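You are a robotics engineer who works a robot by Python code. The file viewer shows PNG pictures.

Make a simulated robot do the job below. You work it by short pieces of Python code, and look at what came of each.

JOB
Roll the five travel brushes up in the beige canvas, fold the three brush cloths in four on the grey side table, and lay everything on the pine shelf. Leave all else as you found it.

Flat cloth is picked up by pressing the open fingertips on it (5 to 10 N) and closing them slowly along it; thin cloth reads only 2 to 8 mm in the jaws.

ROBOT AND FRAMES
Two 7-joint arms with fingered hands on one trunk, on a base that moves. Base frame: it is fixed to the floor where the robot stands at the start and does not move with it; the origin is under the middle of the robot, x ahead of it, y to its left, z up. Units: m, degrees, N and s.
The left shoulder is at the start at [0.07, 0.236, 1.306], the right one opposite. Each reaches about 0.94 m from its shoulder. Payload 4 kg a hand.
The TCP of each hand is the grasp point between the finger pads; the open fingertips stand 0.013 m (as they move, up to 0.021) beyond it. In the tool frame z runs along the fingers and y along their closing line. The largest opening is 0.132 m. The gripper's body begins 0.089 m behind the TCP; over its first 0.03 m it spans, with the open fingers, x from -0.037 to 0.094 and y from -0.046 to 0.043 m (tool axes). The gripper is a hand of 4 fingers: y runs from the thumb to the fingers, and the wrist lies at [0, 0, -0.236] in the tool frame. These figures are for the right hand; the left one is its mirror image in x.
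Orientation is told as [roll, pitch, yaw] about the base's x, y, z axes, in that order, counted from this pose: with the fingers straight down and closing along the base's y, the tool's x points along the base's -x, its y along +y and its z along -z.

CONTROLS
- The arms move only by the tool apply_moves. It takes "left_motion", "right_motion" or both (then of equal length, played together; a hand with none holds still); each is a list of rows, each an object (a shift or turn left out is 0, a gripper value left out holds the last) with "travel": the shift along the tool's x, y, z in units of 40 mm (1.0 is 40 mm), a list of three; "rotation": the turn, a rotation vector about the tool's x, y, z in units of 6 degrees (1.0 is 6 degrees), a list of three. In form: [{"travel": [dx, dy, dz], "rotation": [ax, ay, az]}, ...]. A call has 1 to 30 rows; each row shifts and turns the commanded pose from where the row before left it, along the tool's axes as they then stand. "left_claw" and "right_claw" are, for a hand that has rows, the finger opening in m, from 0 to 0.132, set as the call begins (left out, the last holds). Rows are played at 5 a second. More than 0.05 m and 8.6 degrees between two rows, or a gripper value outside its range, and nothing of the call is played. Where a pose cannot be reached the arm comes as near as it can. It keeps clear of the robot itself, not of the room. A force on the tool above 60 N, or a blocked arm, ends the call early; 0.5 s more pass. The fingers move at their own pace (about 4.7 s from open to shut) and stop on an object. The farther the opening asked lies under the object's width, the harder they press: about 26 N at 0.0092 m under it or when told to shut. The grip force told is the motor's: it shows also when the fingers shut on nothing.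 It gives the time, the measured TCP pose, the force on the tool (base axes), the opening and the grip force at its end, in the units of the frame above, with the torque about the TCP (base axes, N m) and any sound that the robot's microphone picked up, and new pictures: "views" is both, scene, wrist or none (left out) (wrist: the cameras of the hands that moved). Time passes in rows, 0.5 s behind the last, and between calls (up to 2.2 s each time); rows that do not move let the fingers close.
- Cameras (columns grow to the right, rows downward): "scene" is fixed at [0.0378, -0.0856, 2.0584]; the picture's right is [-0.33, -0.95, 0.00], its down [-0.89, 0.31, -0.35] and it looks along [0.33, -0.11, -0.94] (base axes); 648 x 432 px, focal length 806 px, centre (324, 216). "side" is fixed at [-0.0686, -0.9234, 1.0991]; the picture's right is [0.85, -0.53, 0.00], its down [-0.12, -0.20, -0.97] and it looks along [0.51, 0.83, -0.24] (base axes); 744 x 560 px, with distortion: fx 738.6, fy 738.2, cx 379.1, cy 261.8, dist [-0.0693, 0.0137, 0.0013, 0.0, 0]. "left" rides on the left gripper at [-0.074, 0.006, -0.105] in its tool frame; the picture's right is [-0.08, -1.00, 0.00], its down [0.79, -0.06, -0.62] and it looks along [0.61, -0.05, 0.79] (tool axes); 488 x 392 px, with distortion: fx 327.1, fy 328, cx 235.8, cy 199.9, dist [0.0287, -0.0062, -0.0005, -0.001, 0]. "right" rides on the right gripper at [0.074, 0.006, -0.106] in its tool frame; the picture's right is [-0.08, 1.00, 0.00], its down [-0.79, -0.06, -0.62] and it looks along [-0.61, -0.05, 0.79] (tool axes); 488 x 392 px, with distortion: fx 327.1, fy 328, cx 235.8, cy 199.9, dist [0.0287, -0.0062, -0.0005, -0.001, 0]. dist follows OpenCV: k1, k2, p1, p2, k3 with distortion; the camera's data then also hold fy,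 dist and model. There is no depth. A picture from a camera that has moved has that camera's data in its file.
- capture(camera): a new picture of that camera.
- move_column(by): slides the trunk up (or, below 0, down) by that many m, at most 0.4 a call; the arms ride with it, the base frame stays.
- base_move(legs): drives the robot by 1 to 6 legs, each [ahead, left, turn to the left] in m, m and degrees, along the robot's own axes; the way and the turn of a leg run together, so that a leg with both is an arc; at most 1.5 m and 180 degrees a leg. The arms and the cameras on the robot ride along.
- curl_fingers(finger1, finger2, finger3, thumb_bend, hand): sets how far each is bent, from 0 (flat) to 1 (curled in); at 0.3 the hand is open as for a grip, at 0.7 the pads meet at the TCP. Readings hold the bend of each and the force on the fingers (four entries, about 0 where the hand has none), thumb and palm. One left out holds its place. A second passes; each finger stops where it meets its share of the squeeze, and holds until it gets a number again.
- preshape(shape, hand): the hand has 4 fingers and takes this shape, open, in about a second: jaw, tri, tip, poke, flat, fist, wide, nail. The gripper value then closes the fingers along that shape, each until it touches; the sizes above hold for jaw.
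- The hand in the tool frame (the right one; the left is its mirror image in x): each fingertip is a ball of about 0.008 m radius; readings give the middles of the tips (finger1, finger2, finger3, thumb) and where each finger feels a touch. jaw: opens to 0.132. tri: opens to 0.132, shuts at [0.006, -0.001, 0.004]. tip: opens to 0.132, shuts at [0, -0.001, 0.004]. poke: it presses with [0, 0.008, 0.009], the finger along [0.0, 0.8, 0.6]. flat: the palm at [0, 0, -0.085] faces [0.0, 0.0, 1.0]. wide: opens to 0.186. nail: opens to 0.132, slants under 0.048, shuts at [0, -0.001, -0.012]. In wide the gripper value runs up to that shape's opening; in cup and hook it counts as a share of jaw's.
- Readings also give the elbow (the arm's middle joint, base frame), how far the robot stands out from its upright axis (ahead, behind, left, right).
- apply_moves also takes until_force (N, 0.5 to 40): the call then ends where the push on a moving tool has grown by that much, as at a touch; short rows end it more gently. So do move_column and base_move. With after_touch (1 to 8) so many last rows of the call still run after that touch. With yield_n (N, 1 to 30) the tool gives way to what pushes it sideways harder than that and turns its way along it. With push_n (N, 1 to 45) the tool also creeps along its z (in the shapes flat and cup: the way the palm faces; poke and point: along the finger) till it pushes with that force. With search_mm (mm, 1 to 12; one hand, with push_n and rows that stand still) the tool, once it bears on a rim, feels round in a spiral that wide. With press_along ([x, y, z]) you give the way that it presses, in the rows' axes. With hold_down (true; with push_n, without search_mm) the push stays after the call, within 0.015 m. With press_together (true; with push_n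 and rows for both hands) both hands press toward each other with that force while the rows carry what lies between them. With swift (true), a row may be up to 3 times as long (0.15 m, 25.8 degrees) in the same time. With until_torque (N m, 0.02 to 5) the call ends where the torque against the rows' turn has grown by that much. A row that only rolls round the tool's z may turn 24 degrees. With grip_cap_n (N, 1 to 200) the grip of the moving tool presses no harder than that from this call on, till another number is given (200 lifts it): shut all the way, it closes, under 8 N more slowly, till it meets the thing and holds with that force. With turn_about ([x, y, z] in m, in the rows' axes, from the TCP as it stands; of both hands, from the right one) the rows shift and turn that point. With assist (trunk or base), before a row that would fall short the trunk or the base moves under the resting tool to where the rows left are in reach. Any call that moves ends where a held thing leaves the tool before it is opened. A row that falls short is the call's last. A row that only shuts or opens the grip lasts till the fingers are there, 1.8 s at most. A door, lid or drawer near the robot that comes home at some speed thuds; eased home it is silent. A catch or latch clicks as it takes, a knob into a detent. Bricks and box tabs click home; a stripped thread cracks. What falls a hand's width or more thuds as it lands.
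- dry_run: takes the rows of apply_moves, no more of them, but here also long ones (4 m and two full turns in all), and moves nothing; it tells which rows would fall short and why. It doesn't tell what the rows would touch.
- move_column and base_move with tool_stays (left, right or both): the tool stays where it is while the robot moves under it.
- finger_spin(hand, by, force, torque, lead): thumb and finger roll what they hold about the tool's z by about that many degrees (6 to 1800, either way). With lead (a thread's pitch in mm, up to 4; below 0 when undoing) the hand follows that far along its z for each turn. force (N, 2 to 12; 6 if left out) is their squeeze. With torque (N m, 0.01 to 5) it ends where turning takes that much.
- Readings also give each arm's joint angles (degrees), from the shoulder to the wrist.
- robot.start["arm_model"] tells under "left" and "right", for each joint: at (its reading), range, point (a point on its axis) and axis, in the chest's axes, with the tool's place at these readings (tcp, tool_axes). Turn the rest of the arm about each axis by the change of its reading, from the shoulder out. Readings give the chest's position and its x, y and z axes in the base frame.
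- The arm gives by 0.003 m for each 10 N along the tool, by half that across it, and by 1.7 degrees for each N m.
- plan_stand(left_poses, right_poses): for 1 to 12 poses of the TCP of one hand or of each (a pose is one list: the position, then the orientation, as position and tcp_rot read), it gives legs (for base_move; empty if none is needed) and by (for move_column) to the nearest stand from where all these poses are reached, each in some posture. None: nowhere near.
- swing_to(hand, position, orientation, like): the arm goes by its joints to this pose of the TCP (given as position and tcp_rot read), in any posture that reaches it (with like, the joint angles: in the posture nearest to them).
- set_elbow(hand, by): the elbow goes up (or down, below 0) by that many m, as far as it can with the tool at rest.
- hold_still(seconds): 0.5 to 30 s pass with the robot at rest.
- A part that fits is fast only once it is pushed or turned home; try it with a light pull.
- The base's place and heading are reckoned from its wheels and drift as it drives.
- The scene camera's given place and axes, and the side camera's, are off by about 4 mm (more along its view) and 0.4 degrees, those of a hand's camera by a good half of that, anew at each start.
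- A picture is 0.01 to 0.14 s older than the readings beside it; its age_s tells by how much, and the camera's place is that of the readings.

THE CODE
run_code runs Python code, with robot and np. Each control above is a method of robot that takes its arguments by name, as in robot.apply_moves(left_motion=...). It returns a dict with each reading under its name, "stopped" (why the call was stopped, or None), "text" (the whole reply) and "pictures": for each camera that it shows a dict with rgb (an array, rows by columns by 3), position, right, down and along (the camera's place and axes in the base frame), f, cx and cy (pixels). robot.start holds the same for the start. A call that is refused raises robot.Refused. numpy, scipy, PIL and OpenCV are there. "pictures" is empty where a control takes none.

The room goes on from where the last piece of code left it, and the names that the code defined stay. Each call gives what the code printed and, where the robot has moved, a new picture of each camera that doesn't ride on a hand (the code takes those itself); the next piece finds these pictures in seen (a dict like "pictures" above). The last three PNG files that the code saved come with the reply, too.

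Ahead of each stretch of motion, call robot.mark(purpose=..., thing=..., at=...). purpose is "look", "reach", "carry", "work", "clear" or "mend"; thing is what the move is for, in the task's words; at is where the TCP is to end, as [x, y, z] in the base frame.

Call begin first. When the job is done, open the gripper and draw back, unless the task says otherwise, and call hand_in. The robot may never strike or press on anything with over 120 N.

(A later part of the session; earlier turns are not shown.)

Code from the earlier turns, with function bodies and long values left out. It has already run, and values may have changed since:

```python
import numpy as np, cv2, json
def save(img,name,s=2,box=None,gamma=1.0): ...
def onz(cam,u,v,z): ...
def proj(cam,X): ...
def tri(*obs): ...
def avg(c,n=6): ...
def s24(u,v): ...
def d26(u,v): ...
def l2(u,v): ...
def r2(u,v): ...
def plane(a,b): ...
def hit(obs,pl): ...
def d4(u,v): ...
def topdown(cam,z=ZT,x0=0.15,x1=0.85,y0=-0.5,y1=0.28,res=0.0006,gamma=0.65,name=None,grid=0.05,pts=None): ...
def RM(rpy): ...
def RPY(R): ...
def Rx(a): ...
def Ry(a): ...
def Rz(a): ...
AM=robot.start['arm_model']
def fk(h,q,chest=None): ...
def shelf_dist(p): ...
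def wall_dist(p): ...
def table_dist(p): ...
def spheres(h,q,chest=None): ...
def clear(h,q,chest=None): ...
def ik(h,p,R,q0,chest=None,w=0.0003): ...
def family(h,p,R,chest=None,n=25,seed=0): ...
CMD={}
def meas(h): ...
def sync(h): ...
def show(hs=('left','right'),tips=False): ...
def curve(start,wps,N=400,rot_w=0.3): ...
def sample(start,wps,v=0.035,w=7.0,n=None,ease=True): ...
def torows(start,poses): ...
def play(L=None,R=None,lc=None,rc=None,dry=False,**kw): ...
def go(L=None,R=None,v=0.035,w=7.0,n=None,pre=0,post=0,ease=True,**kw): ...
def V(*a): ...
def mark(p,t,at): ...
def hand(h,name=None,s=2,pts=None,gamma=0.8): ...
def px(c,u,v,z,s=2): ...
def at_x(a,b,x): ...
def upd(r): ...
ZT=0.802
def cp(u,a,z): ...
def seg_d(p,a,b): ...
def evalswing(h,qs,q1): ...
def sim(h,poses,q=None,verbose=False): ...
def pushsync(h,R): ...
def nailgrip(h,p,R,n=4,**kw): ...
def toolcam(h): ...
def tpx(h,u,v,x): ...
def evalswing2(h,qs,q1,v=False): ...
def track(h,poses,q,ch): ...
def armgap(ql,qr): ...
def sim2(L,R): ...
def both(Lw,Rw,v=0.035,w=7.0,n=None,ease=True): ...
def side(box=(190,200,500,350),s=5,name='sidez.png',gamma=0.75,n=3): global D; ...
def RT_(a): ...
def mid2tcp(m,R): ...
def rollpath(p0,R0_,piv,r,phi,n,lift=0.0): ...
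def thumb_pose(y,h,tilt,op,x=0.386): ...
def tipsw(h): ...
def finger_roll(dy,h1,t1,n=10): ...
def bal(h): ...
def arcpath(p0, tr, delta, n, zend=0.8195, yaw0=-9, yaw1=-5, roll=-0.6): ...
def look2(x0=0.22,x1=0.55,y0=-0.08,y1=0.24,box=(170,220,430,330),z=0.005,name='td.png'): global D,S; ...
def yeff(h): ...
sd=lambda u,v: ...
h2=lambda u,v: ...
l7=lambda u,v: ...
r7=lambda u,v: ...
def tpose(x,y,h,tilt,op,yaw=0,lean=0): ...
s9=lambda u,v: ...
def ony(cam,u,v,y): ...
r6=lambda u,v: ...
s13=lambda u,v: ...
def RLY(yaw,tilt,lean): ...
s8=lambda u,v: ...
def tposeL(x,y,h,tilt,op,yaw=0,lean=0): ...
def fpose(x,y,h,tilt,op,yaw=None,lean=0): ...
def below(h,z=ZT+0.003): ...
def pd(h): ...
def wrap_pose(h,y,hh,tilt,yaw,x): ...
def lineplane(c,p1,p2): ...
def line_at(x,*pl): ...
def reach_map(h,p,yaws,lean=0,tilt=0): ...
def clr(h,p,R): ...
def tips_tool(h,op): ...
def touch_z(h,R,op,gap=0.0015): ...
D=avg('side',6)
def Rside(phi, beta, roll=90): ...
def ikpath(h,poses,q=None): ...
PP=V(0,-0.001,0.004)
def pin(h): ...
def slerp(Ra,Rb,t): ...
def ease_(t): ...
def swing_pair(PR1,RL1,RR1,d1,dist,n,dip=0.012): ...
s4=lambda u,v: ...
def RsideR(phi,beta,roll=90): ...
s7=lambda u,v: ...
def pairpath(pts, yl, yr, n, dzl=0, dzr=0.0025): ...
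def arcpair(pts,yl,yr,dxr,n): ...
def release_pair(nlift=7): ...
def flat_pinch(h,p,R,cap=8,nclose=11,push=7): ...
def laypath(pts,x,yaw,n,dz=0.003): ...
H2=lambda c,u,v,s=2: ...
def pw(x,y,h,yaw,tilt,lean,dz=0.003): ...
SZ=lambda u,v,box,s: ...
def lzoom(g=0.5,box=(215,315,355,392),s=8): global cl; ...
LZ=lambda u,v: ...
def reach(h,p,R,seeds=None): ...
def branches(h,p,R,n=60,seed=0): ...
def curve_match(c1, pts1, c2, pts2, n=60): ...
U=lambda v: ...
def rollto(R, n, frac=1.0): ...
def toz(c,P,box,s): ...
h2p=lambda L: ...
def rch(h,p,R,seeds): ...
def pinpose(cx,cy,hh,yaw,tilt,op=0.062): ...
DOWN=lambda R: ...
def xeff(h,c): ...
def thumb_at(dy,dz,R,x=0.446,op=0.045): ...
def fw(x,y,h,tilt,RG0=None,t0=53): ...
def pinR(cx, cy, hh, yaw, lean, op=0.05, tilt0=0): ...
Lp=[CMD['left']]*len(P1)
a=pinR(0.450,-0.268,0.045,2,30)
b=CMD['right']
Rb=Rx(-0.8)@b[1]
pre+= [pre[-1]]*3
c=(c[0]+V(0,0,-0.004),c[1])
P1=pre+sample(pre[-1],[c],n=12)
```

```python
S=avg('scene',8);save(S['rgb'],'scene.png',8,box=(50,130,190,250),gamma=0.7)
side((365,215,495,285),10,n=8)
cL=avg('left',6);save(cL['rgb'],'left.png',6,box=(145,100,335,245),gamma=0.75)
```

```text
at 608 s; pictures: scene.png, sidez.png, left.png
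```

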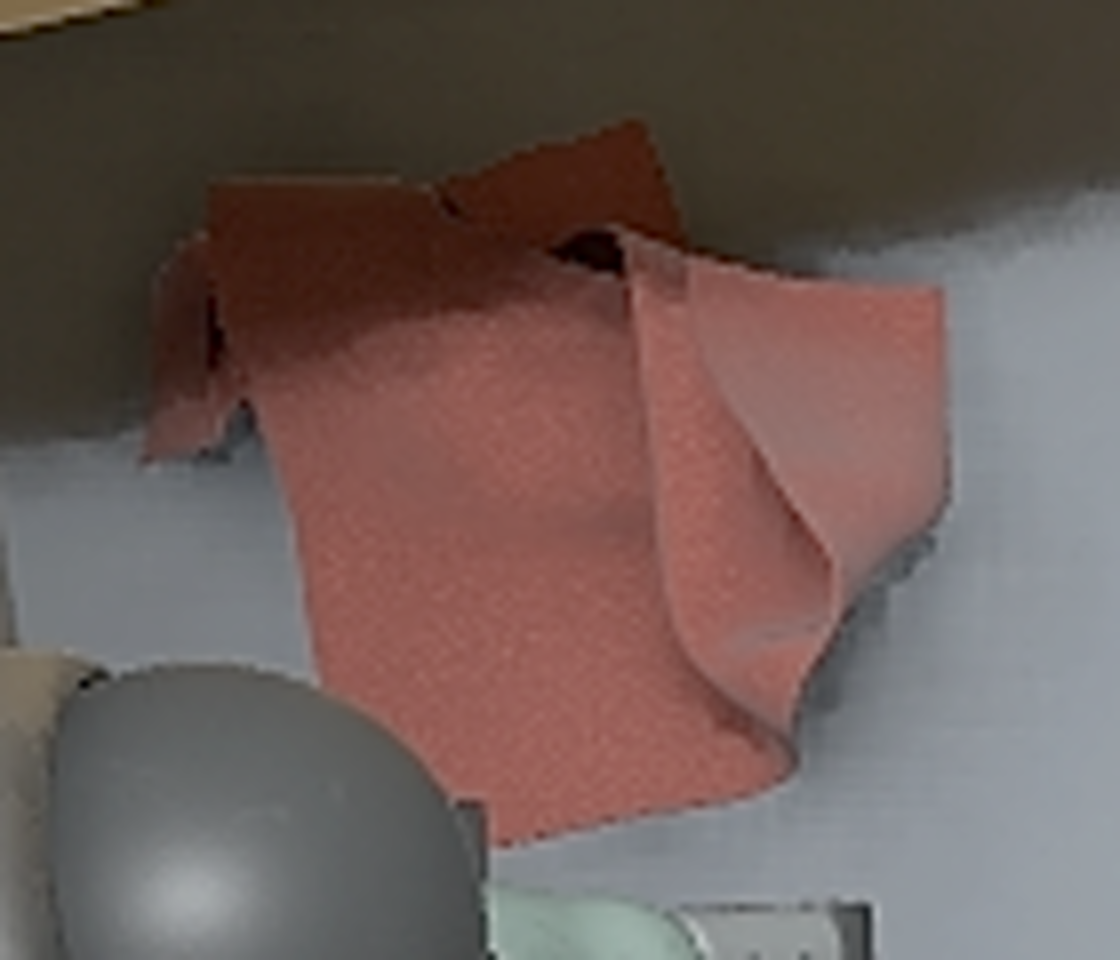

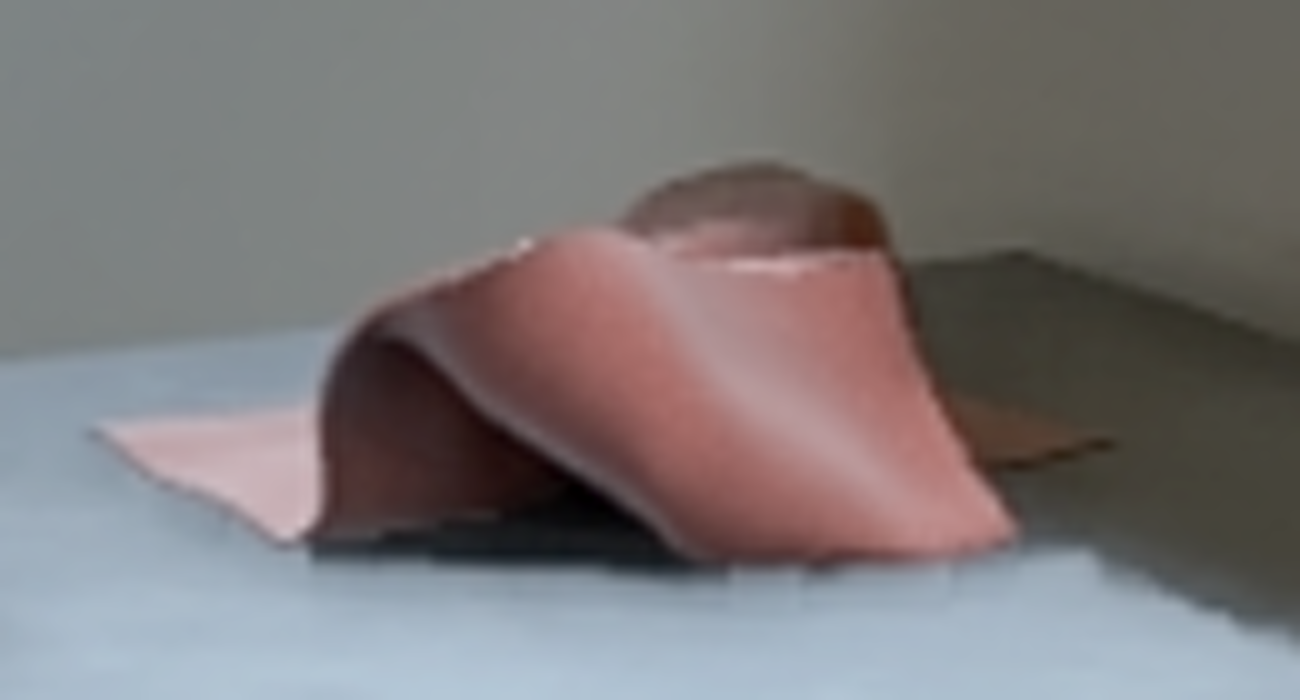

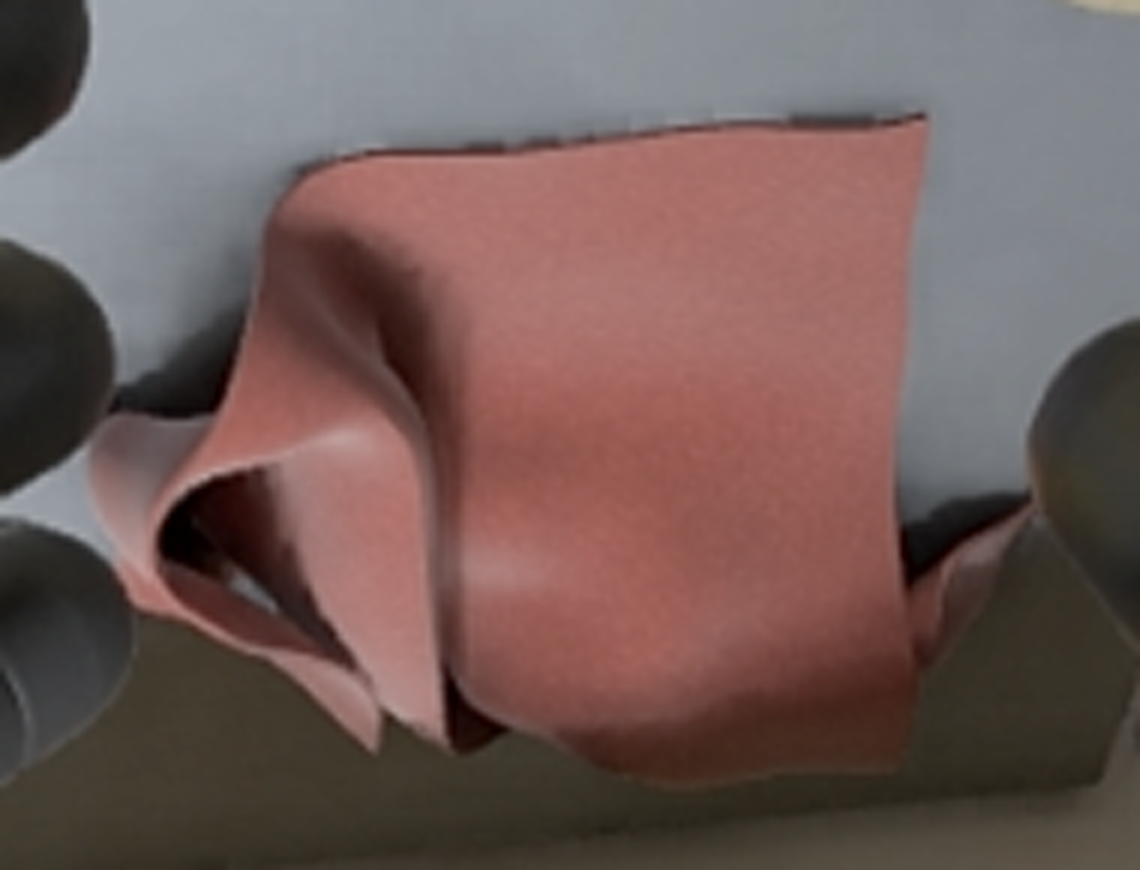

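```python
sd=[SZ(u,v,(365,215),10) for u,v in [(90,430),(285,545),(320,520),(325,390),(350,345),(385,335),(440,370),(500,420),(550,450),(600,475),(690,560),(850,560),(1015,540)]]
sc=[SZ(u,v,(50,130),8) for u,v in [(380,870),(500,845),(770,790),(795,760),(795,715),(815,660),(845,605),(900,560),(945,515),(945,400),(943,290)]]
E_=curve_match(D,sd,S,sc,n=200)
lf=[SZ(u,v,(145,100),6) for u,v in [(928,117),(380,152),(290,190),(265,240),(245,330),(215,415),(100,420),(90,470),(140,605)]]
print();E2_=curve_match(D,sd,cL,lf,n=200)
print(AM['left']['range'],AM['right']['range'])
```

```text
(array([0.5587, 0.1077, 0.813 ]), [0.0001, 0.0001])
   (array([0.5565, 0.0433, 0.8074]), [0.0002, 0.0002])
   (array([0.5604, 0.0392, 0.8119]), [0.0001, 0.0001])
   (array([0.5579, 0.0346, 0.8344]), [0.0001, 0.0001])
   (array([0.5597, 0.0304, 0.8423]), [0.0002, 0.0002])
   (array([0.5639, 0.0267, 0.8441]), [0.0002, 0.0002])
   (array([0.5716, 0.0224, 0.8384]), [0.0002, 0.0002])
   (array([0.5797, 0.017 , 0.8303]), [0.0001, 0.0001])
   (array([0.5847, 0.0102, 0.8262]), [0.0, 0.0])
   (array([0.5898, 0.0035, 0.8229]), [0.0001, 0.0001])
   (array([ 0.6023, -0.0035,  0.8088]), [0.0002, 0.0002])
   (array([ 0.6289, -0.0103,  0.8067]), [0.0002, 0.0002])
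   (array([ 0.6538, -0.0173,  0.8073]), [0.0028, 0.0028])

   (array([0.5228, 0.0485, 0.8295]), [0.0, 0.0])
   (array([0.5519, 0.0364, 0.8095]), [0.0001, 0.0001])
   (array([0.5566, 0.0335, 0.8136]), [0.0001, 0.0001])
   (array([0.5543, 0.0288, 0.8361]), [0.0, 0.0])
   (array([0.5496, 0.0145, 0.8467]), [0.0001, 0.0001])
   (array([0.5558, 0.014 , 0.8477]), [0.0001, 0.0001])
   (array([0.5639, 0.0106, 0.8417]), [0.0001, 0.0001])
   (array([0.5724, 0.0063, 0.8334]), [0.0, 0.0])
   (array([0.5797, 0.0033, 0.8281]), [0.0002, 0.0002])
   (array([5.878e-01, 7.000e-04, 8.238e-01]), [0.0001, 0.0001])
   (array([ 0.6005, -0.0063,  0.8097]), [0.0, 0.0])
   (array([ 0.6286, -0.0113,  0.8072]), [0.0002, 0.0002])
   (array([ 0.6534, -0.018 ,  0.8041]), [0.0049, 0.0049])
[[-66.0, 170.0], [-23.0, 147.0], [-147.0, 147.0], [2.0, 144.0], [-84.0, 84.0], [-115.0, 115.0], [-172.0, 172.0]] [[-66.0, 170.0], [-23.0, 147.0], [-147.0, 147.0], [2.0, 144.0], [-84.0, 84.0], [-115.0, 115.0], [-172.0, 172.0]]
at 608 s; pictures: none, as the robot has not moved
```

```python
print([px(S,*toz(S,[0,0,0],(0,0),1)[0],0.8)][:0])
for u,v in [(740,700),(690,650),(665,560),(650,420),(625,235)]: print(onz(S,*SZ(u,v,(50,130),8),ZT+0.04).round(3))
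RT=RsideR(35,35,48);PT=V(0.575,0.039,ZT+0.034)
stand=(PT-RT@PP-0.05*RT[:,2]+V(0,0,-0.005),RT)
p0,Rr=CMD['right']
Rw=[(p0+V(-0.006,0,0.022),Rr),(V(0.555,-0.25,0.885),slerp(Rr,RT,0.3)),(V(0.515,-0.08,0.885),slerp(Rr,RT,0.8)),stand]
RLs=Rside(-62,24)
Lw=[(V(0.445,0.11,0.965),slerp(CMD['left'][1],RLs,0.4)),(V(0.42,0.125,1.0),RLs)]
Lp,Rp=both(Lw,Rw,n=20)
Lp=sample(CMD['left'],Lw,n=16);Lp+=[Lp[-1]]*4
sim2(Lp,Rp);r=play(Lp,Rp,dry=True)
q=sim('right',Rp);q=sim('right',[(PT-RT@PP,RT)],q)
RH=RLY(90,0,10)
q=sim('right',sample((PT-RT@PP,RT),[(V(0.53,0.0,0.93),slerp(RT,RH,0.25)),(V(0.45,-0.07,1.06),slerp(RT,RH,0.7)),(V(0.44,-0.08,1.11),RH)],n=14),q)
```

```text
[]
[0.56  0.044 0.842]
[0.574 0.051 0.842]
[0.595 0.051 0.842]
[0.626 0.046 0.842]
[0.668 0.041 0.842]
gap 0.197 shelf 0.032 table 0.059 err 0.0 [  80.   81. -122.  134.    3.    2.  -33.] [  63.   36. -113.  110.   13.  -44.   28.]
every row is in reach
left fingertips at the last pose, as now bent (base frame): [[0.382, 0.111, 0.972], [0.386, 0.104, 0.994], [0.391, 0.096, 1.015], [0.456, 0.144, 0.995]]
right fingertips at the last pose, as now bent (base frame): [[0.522, 0.05, 0.862], [0.538, 0.043, 0.877], [0.555, 0.036, 0.891], [0.545, -0.014, 0.84]]
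sim right end q [  63.   36. -113.  110.   13.  -44.   28.] err 0.0 {'shelf': 0.032, 'wall': 0.175, 'table': 0.059}
sim right end q [  62.   30. -111.  100.   10.  -41.   31.] err 0.0 {'shelf': 0.136, 'wall': 0.253, 'table': 0.035}
sim right end q [ 123.   26. -105.  125.  -74.   14.    9.] err 0.0 {'shelf': 0.079, 'wall': 0.256, 'table': 0.05}
at 608 s; pictures: scene, side
```

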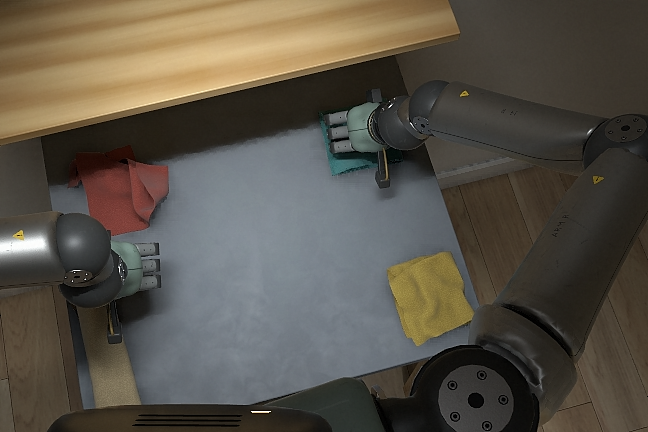

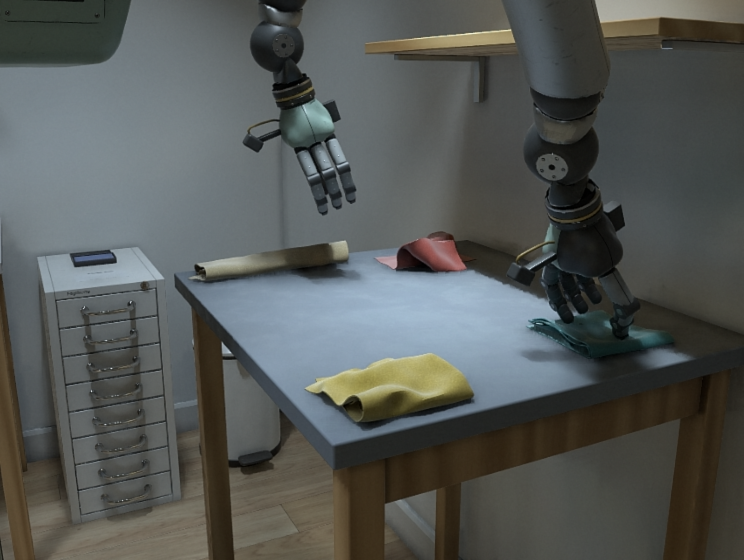

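```python
PT=V(0.574,0.043,ZT+0.034)
stand=(PT-RT@PP-0.05*RT[:,2]+V(0,0,-0.005),RT)
Rw[-1]=stand
Rp=sample(CMD['right'],Rw,n=20)
mark('reach','red cloth',stand[0])
play(Lp,Rp,lc=0.04);show(tips=True)
cR=hand('right','right.png',pts=np.vstack([E_,PT]))
side((300,180,520,320),6)
```

```text
t 613.3 stopped None chest z 1.3054
left [0.4184, 0.1265, 0.9957] [0.3, 66.2, 118.8] F [0.7, 1.3, -0.2] open 0.0408 grip 0.1 ff [0.0, 0.0, 0.0, 0.0, 0.0, 0.0] q [77.4, 81.8, -121.0, 134.2, 3.8, 2.1, -34.5] cmd-meas [ 1.6 -1.5  4.3] {'shelf': 0.194, 'wall': 0.4, 'table': 0.149}
   tips [[-0.0224, 0.0278, 0.0051], [0.001, 0.0285, 0.0052], [0.0226, 0.0283, 0.005], [0.0, -0.0296, 0.0028]] bend [0.58, 0.58, 0.58, 0.57]
right [0.5381, 0.0172, 0.862] [43.7, -37.5, -22.7] F [0.2, 0.2, -0.2] open 0.0501 grip 0.2 ff [0.0, 0.0, 0.1, 0.1, 0.0, 0.0] q [62.5, 35.3, -113.0, 109.9, 13.3, -45.1, 26.9] cmd-meas [-0.4  1.3  0.5] {'shelf': 0.147, 'wall': 0.289, 'table': 0.06}
   tips [[0.0239, 0.0329, 0.0063], [0.0002, 0.0327, 0.0047], [-0.0226, 0.0332, 0.0048], [0.0003, -0.0355, 0.0033]] bend [0.55, 0.55, 0.55, 0.55]
at 613 s; pictures: scene, side, right.png, sidez.png
```

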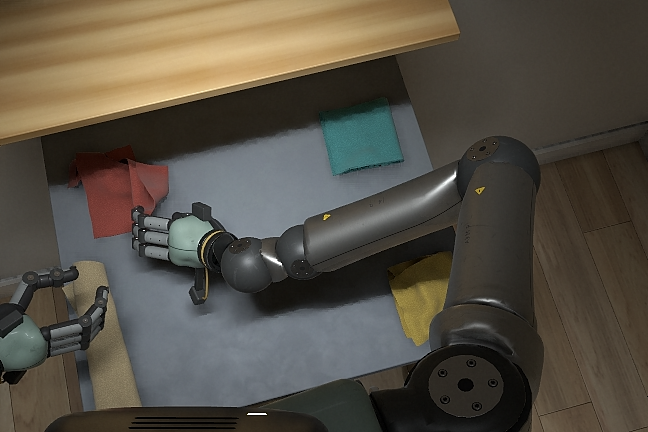

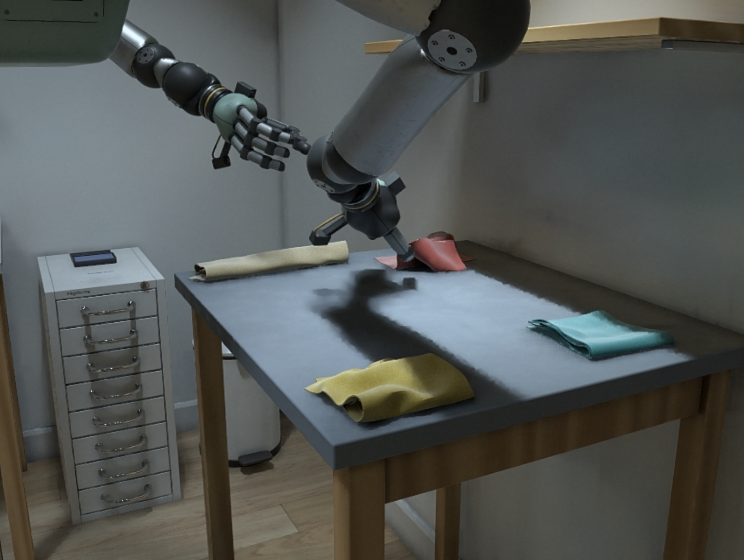

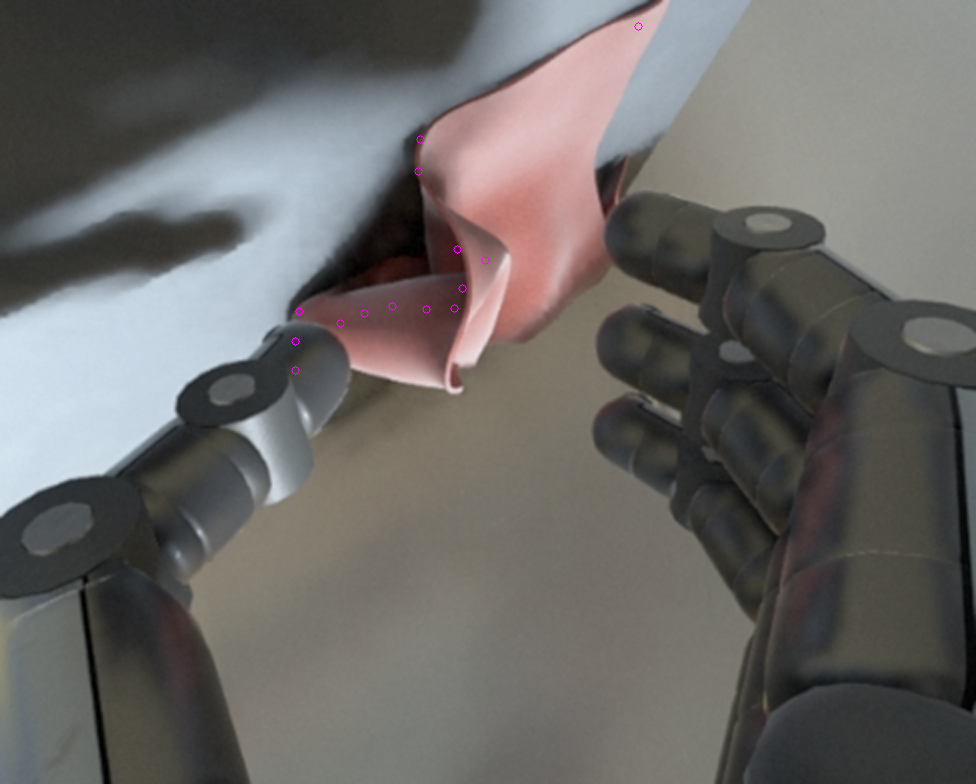

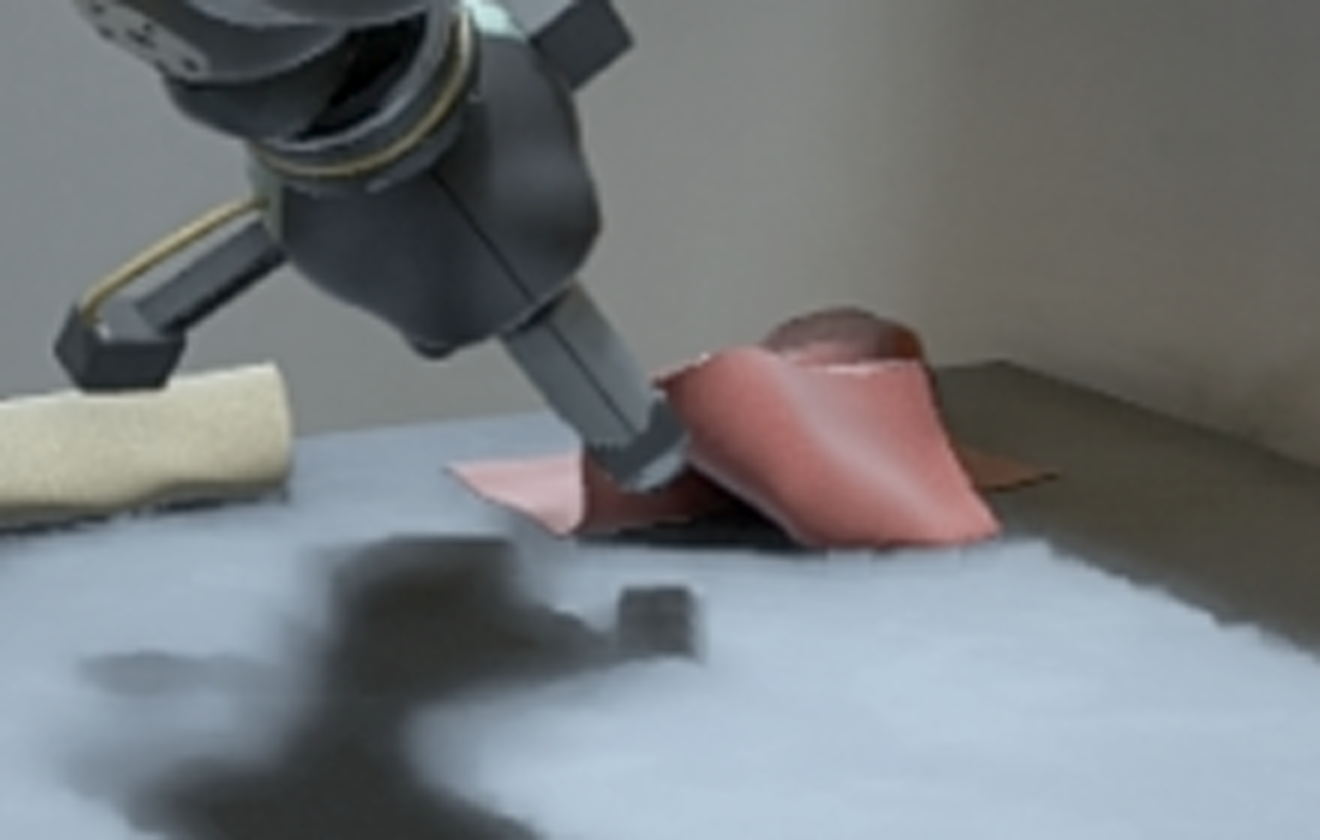

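```python
cR=avg('right',8);save(cR['rgb'],'right.png',7,box=(130,40,320,210),gamma=0.7)
print(cR['position'],cL['position'])
```

```text
[ 0.411  -0.005   0.8811] [0.3527 0.0987 1.    ]
at 613 s; pictures: right.png
```

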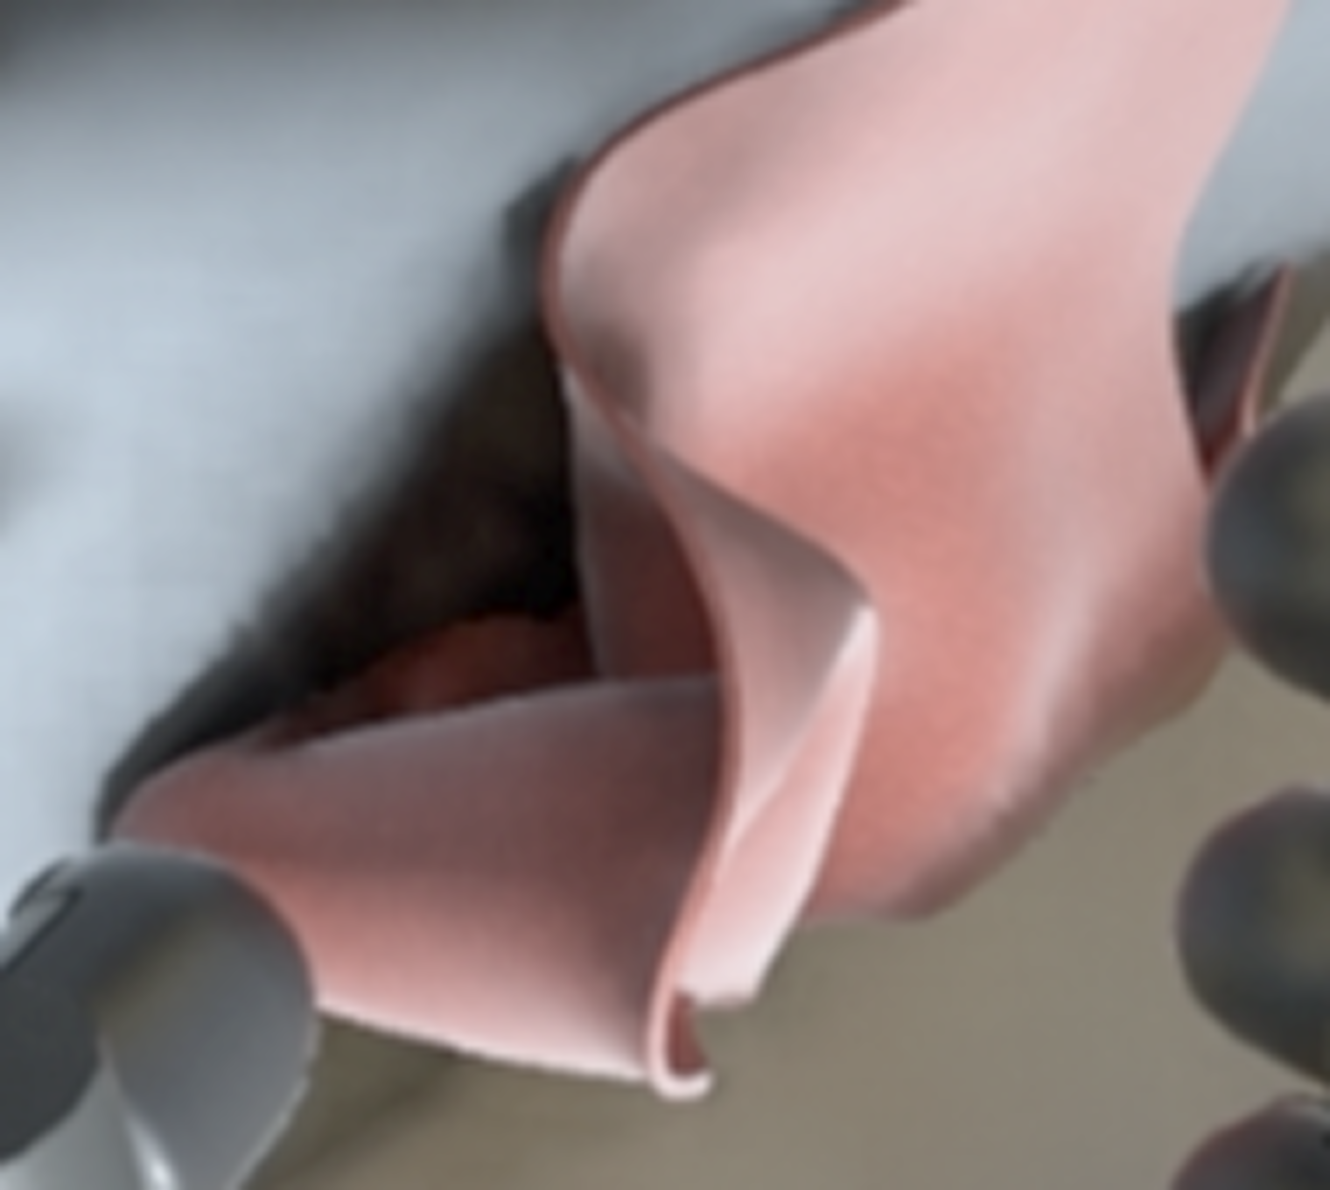

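```python
re=[SZ(u,v,(130,40),7) for u,v in [(700,85),(550,260),(600,390),(660,480),(710,590),(730,700),(715,840),(680,950),(655,1050)]]
lf=[SZ(u,v,(145,100),6) for u,v in [(928,117),(380,152),(290,190),(265,240),(245,330),(215,415),(180,480),(152,540),(165,590),(240,650)]]
sc=[SZ(u,v,(50,130),8) for u,v in [(380,870),(500,845),(770,790),(795,760),(795,715),(815,660),(838,610),(835,565),(770,470)]]
print('right x scene');Ea=curve_match(cR,re,S,sc,n=200)
print('right x left');Eb=curve_match(cR,re,cL,lf,n=200)
print('apex',tri((cR,*SZ(875,605,(130,40),7)),(S,*SZ(690,650,(50,130),8))),tri((cR,*SZ(875,605,(130,40),7)),(cL,*SZ(415,430,(145,100),6))))
rf=[SZ(u,v,(130,40),7) for u,v in [(720,675),(600,680),(400,720),(250,740),(110,830)]]
sd2=[SZ(u,v,(365,215),10) for u,v in [(385,335),(440,370),(500,420),(550,450),(600,475),(690,560)]]
print('roof');Ec=curve_match(cR,rf,D,sd2,n=100)
```

```text
right x scene
   (array([0.5556, 0.0562, 0.8059]), [0.0001, 0.0001])
   (array([0.5572, 0.0408, 0.8097]), [0.0002, 0.0002])
   (array([0.5585, 0.0382, 0.8188]), [0.0001, 0.0001])
   (array([0.5557, 0.0371, 0.8275]), [0.0001, 0.0001])
   (array([0.5563, 0.0353, 0.8355]), [0.0, 0.0])
   (array([0.5574, 0.032 , 0.8421]), [0.0001, 0.0001])
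   (array([0.5619, 0.0265, 0.8483]), [0.0001, 0.0001])
   (array([0.567 , 0.0208, 0.8522]), [0.0001, 0.0001])
   (array([0.5757, 0.0171, 0.8556]), [0.0006, 0.0006])
right x left
   (array([0.5343, 0.0472, 0.8169]), [0.0001, 0.0001])
   (array([0.5476, 0.0376, 0.8145]), [0.0, 0.0])
   (array([0.5492, 0.0355, 0.8228]), [0.0001, 0.0001])
   (array([0.5475, 0.0348, 0.8304]), [0.0002, 0.0002])
   (array([0.5472, 0.0328, 0.8384]), [0.0, 0.0])
   (array([0.5483, 0.0297, 0.8447]), [0.0001, 0.0001])
   (array([0.5522, 0.0245, 0.8504]), [0.0001, 0.0001])
   (array([0.5605, 0.0198, 0.8534]), [0.0, 0.0])
   (array([0.5686, 0.017 , 0.8552]), [0.0021, 0.0021])
apex (array([0.5762, 0.0511, 0.8374]), [0.0006, 0.0006]) (array([0.5693, 0.0512, 0.8361]), [0.0041, 0.0041])
roof
   (array([0.5847, 0.0396, 0.8327]), [0.0, 0.0])
   (array([0.5913, 0.033 , 0.8255]), [0.0, 0.0])
   (array([0.6057, 0.0195, 0.8139]), [0.0, 0.0])
   (array([0.6093, 0.0081, 0.8066]), [0.0001, 0.0001])
   (array([ 0.6004, -0.0065,  0.8097]), [0.0, 0.0])
at 613 s; pictures: none, as the robot has not moved
```

```python
PT=V(0.571,0.041,ZT+0.0375)
g=(PT-RT@PP,RT)
mark('reach','red cloth',g[0])
go(R=[(g[0]-0.022*RT[:,2]+V(0,0,-0.004),RT),g],n=6,rc=0.034);show(['right'],True)
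cR=hand('right','right.png')
side((300,180,520,320),6)
```

```text
t 614.8 stopped None chest z 1.3053
right [0.5688, 0.0387, 0.8417] [43.7, -37.5, -22.7] F [0.2, 0.3, -0.2] open 0.0333 grip 0.1 ff [0.0, 0.1, 0.0, 0.0, 0.0, 0.0] q [61.8, 30.0, -111.4, 101.0, 10.3, -41.9, 30.3] cmd-meas [-0.6  1.2  0.6] {'shelf': 0.137, 'wall': 0.259, 'table': 0.04}
   tips [[0.023, 0.0251, 0.0049], [-0.0005, 0.0243, 0.0056], [-0.0233, 0.0263, 0.0045], [0.0001, -0.0252, 0.0039]] bend [0.6, 0.6, 0.59, 0.6]
at 615 s; pictures: scene, side, right.png, sidez.png
```

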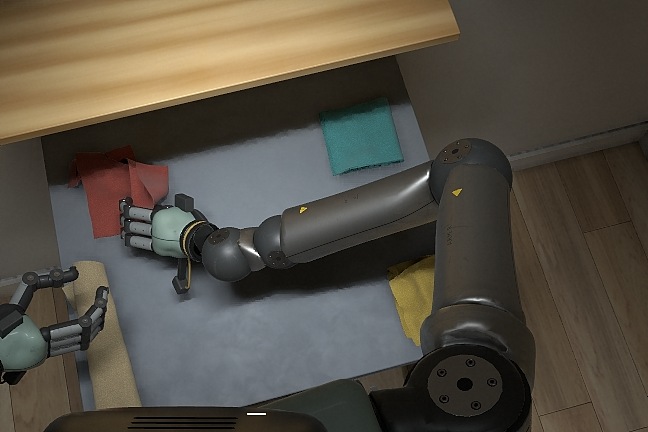

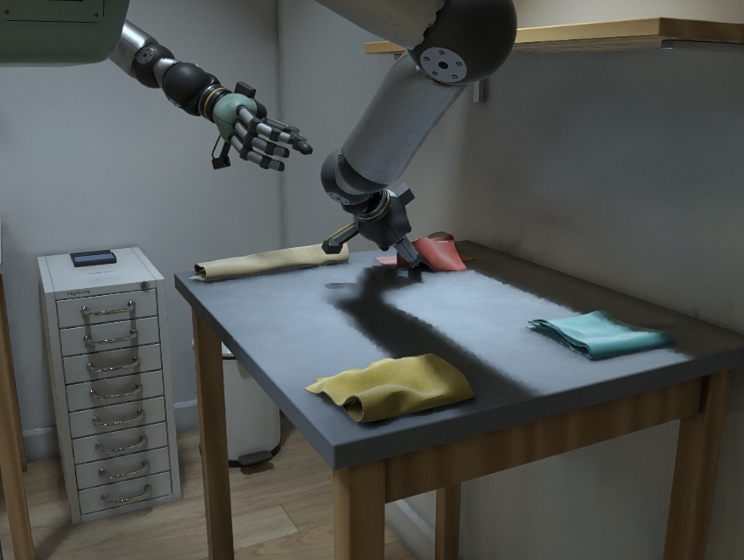

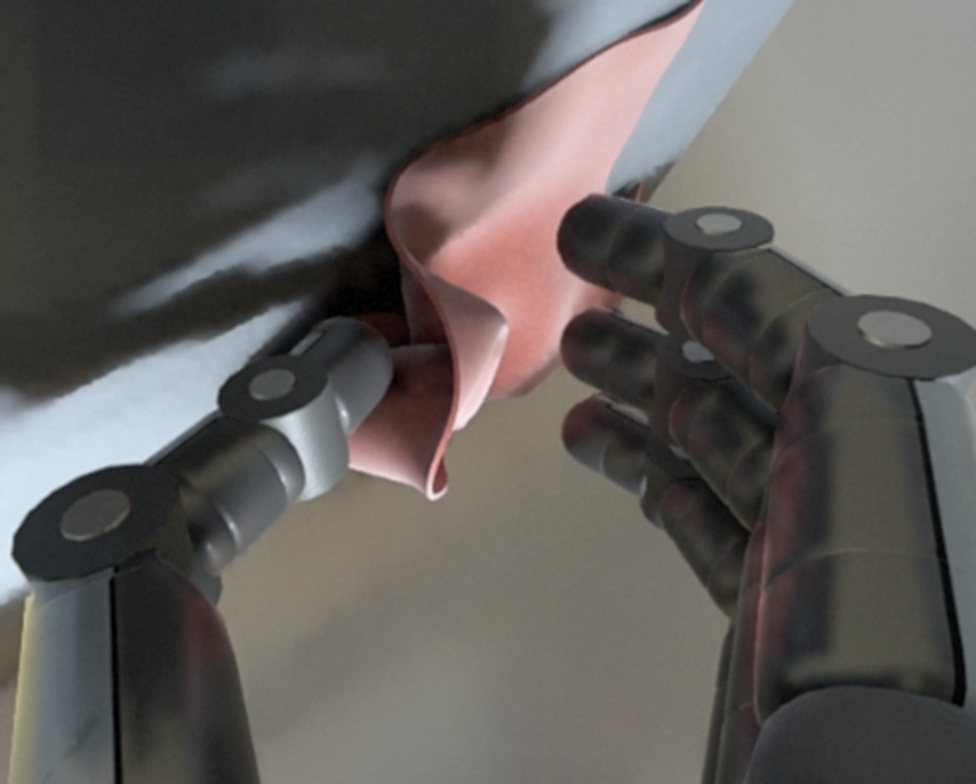

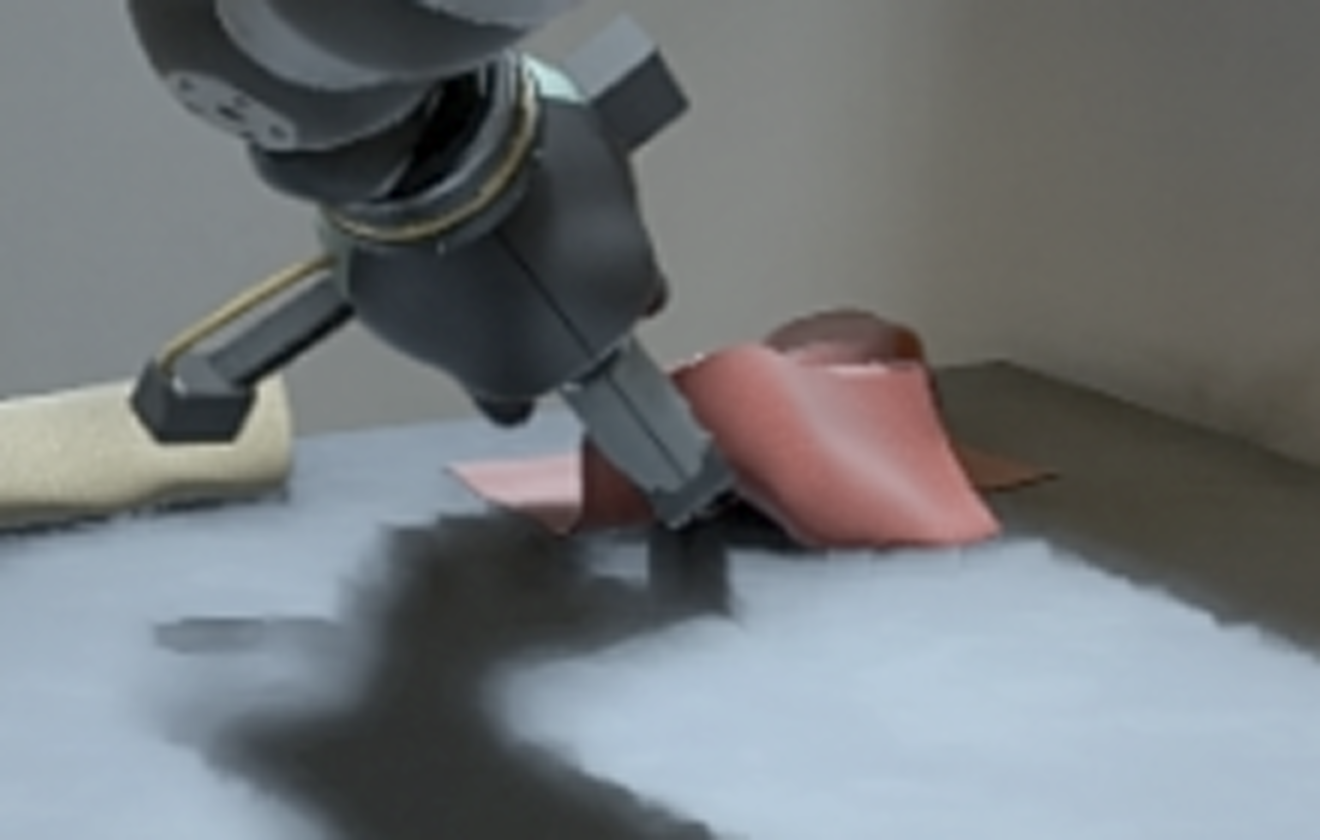

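```python
mark('work','red cloth',CMD['right'][0])
play(R=[CMD['right']]*7,rc=0,grip_cap_n=8);show(['right'],True)
cR=hand('right','right.png')
```

```text
t 618.3 stopped None chest z 1.3053
right [0.5684, 0.0385, 0.8417] [43.7, -37.4, -22.7] F [0.0, 0.3, -0.1] open 0.0 grip 7.7 ff [0.1, 0.1, 0.0, 0.0, 0.0, 0.0] q [61.8, 30.0, -111.4, 101.1, 10.3, -41.9, 30.3] cmd-meas [-0.2  1.4  0.6] {'shelf': 0.137, 'wall': 0.259, 'table': 0.04}
   tips [[0.023, -0.0049, 0.0032], [0.0006, 0.0088, 0.0069], [-0.0229, -0.004, 0.0028], [-0.0005, -0.0086, 0.0056]] bend [0.75, 0.69, 0.75, 0.7]
at 618 s; pictures: scene, side, right.png
```

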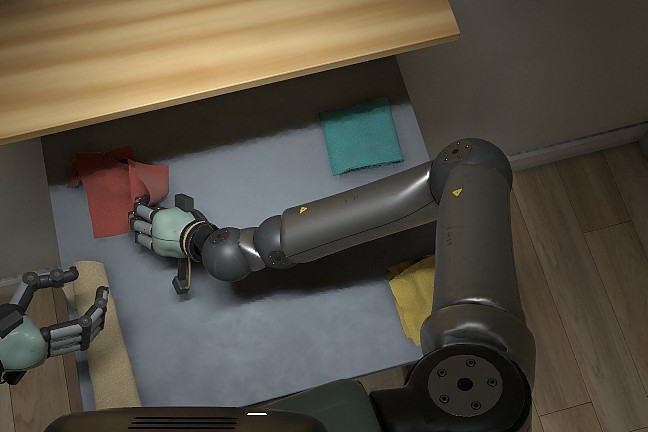

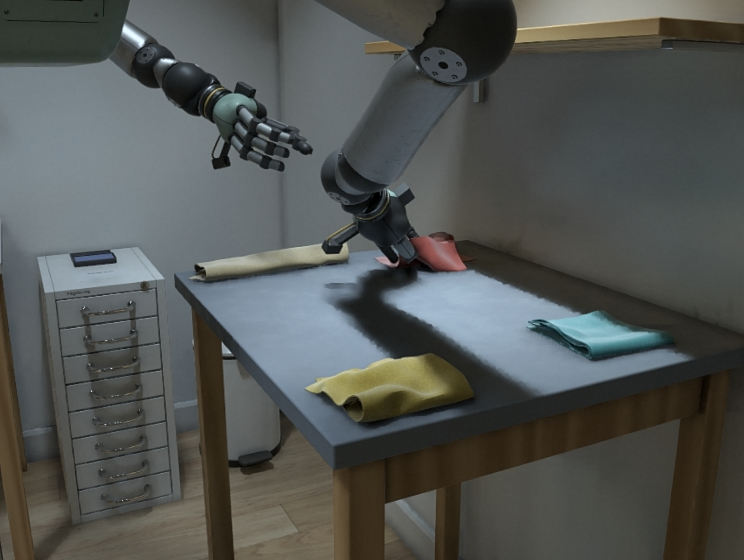

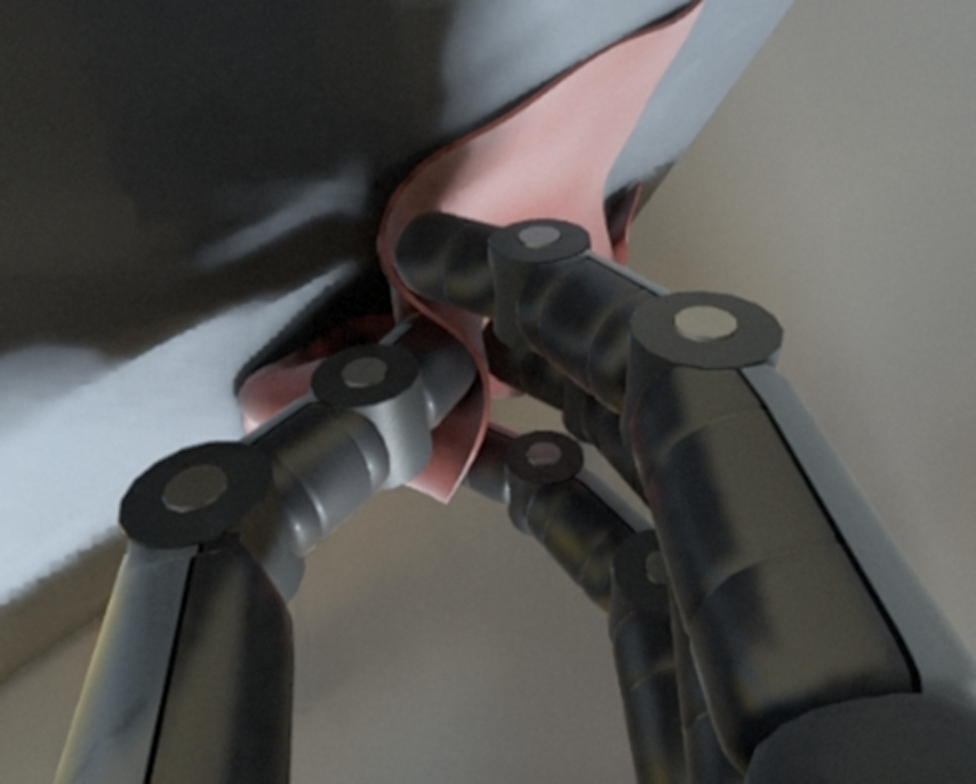

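```python
RH=RLY(80,0,10)
Rp=sample(CMD['right'],[(V(0.555,0.025,0.875),slerp(RT,RH,0.12)),(V(0.515,-0.015,0.945),slerp(RT,RH,0.4)),(V(0.462,-0.07,1.04),slerp(RT,RH,0.78)),(V(0.445,-0.09,1.10),RH)],n=18)
sim2([CMD['left']]*len(Rp),Rp);r=play(R=Rp,dry=True)
if 'every row is in reach' in r['text']:
    mark('work','red cloth',Rp[-1][0])
    play(R=Rp);show(tips=False)
    cR=hand('right','right.png');cL=hand('left','left.png')
    side((200,60,520,330),4)
```

```text
gap 0.19 shelf 0.072 table 0.047 err 0.0 [  78.   81. -120.  134.    2.    2.  -33.] [ 120.   28. -104.  125.  -76.   12.   17.]
every row is in reach
right fingertips at the last pose, as now bent (base frame): [[0.447, -0.115, 1.095], [0.437, -0.09, 1.09], [0.453, -0.069, 1.097], [0.455, -0.093, 1.095]]
t 622.4 stopped None chest z 1.3047
left [0.4182, 0.1267, 0.9955] [0.3, 66.2, 118.8] F [0.5, 1.1, -0.2] open 0.0408 grip 0.1 ff [0.1, 0.1, 0.0, 0.0, 0.0, 0.0] q [79.1, 81.7, -122.7, 134.3, 4.0, 2.1, -34.3] cmd-meas [ 1.8 -1.7  4.5] {'shelf': 0.195, 'wall': 0.401, 'table': 0.149}
right [0.4457, -0.0913, 1.0995] [-9.7, -1.7, 80.0] F [0.3, 0.2, -0.1] open 0.0 grip 8.1 ff [0.1, 0.1, 0.0, 0.0, 0.0, 0.0] q [125.9, 26.4, -110.0, 126.0, -70.0, 14.0, 18.2] cmd-meas [-0.7  1.3  0.5] {'shelf': 0.098, 'wall': 0.322, 'table': 0.36}
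at 624 s; pictures: scene, side, right.png, left.png, sidez.png
```

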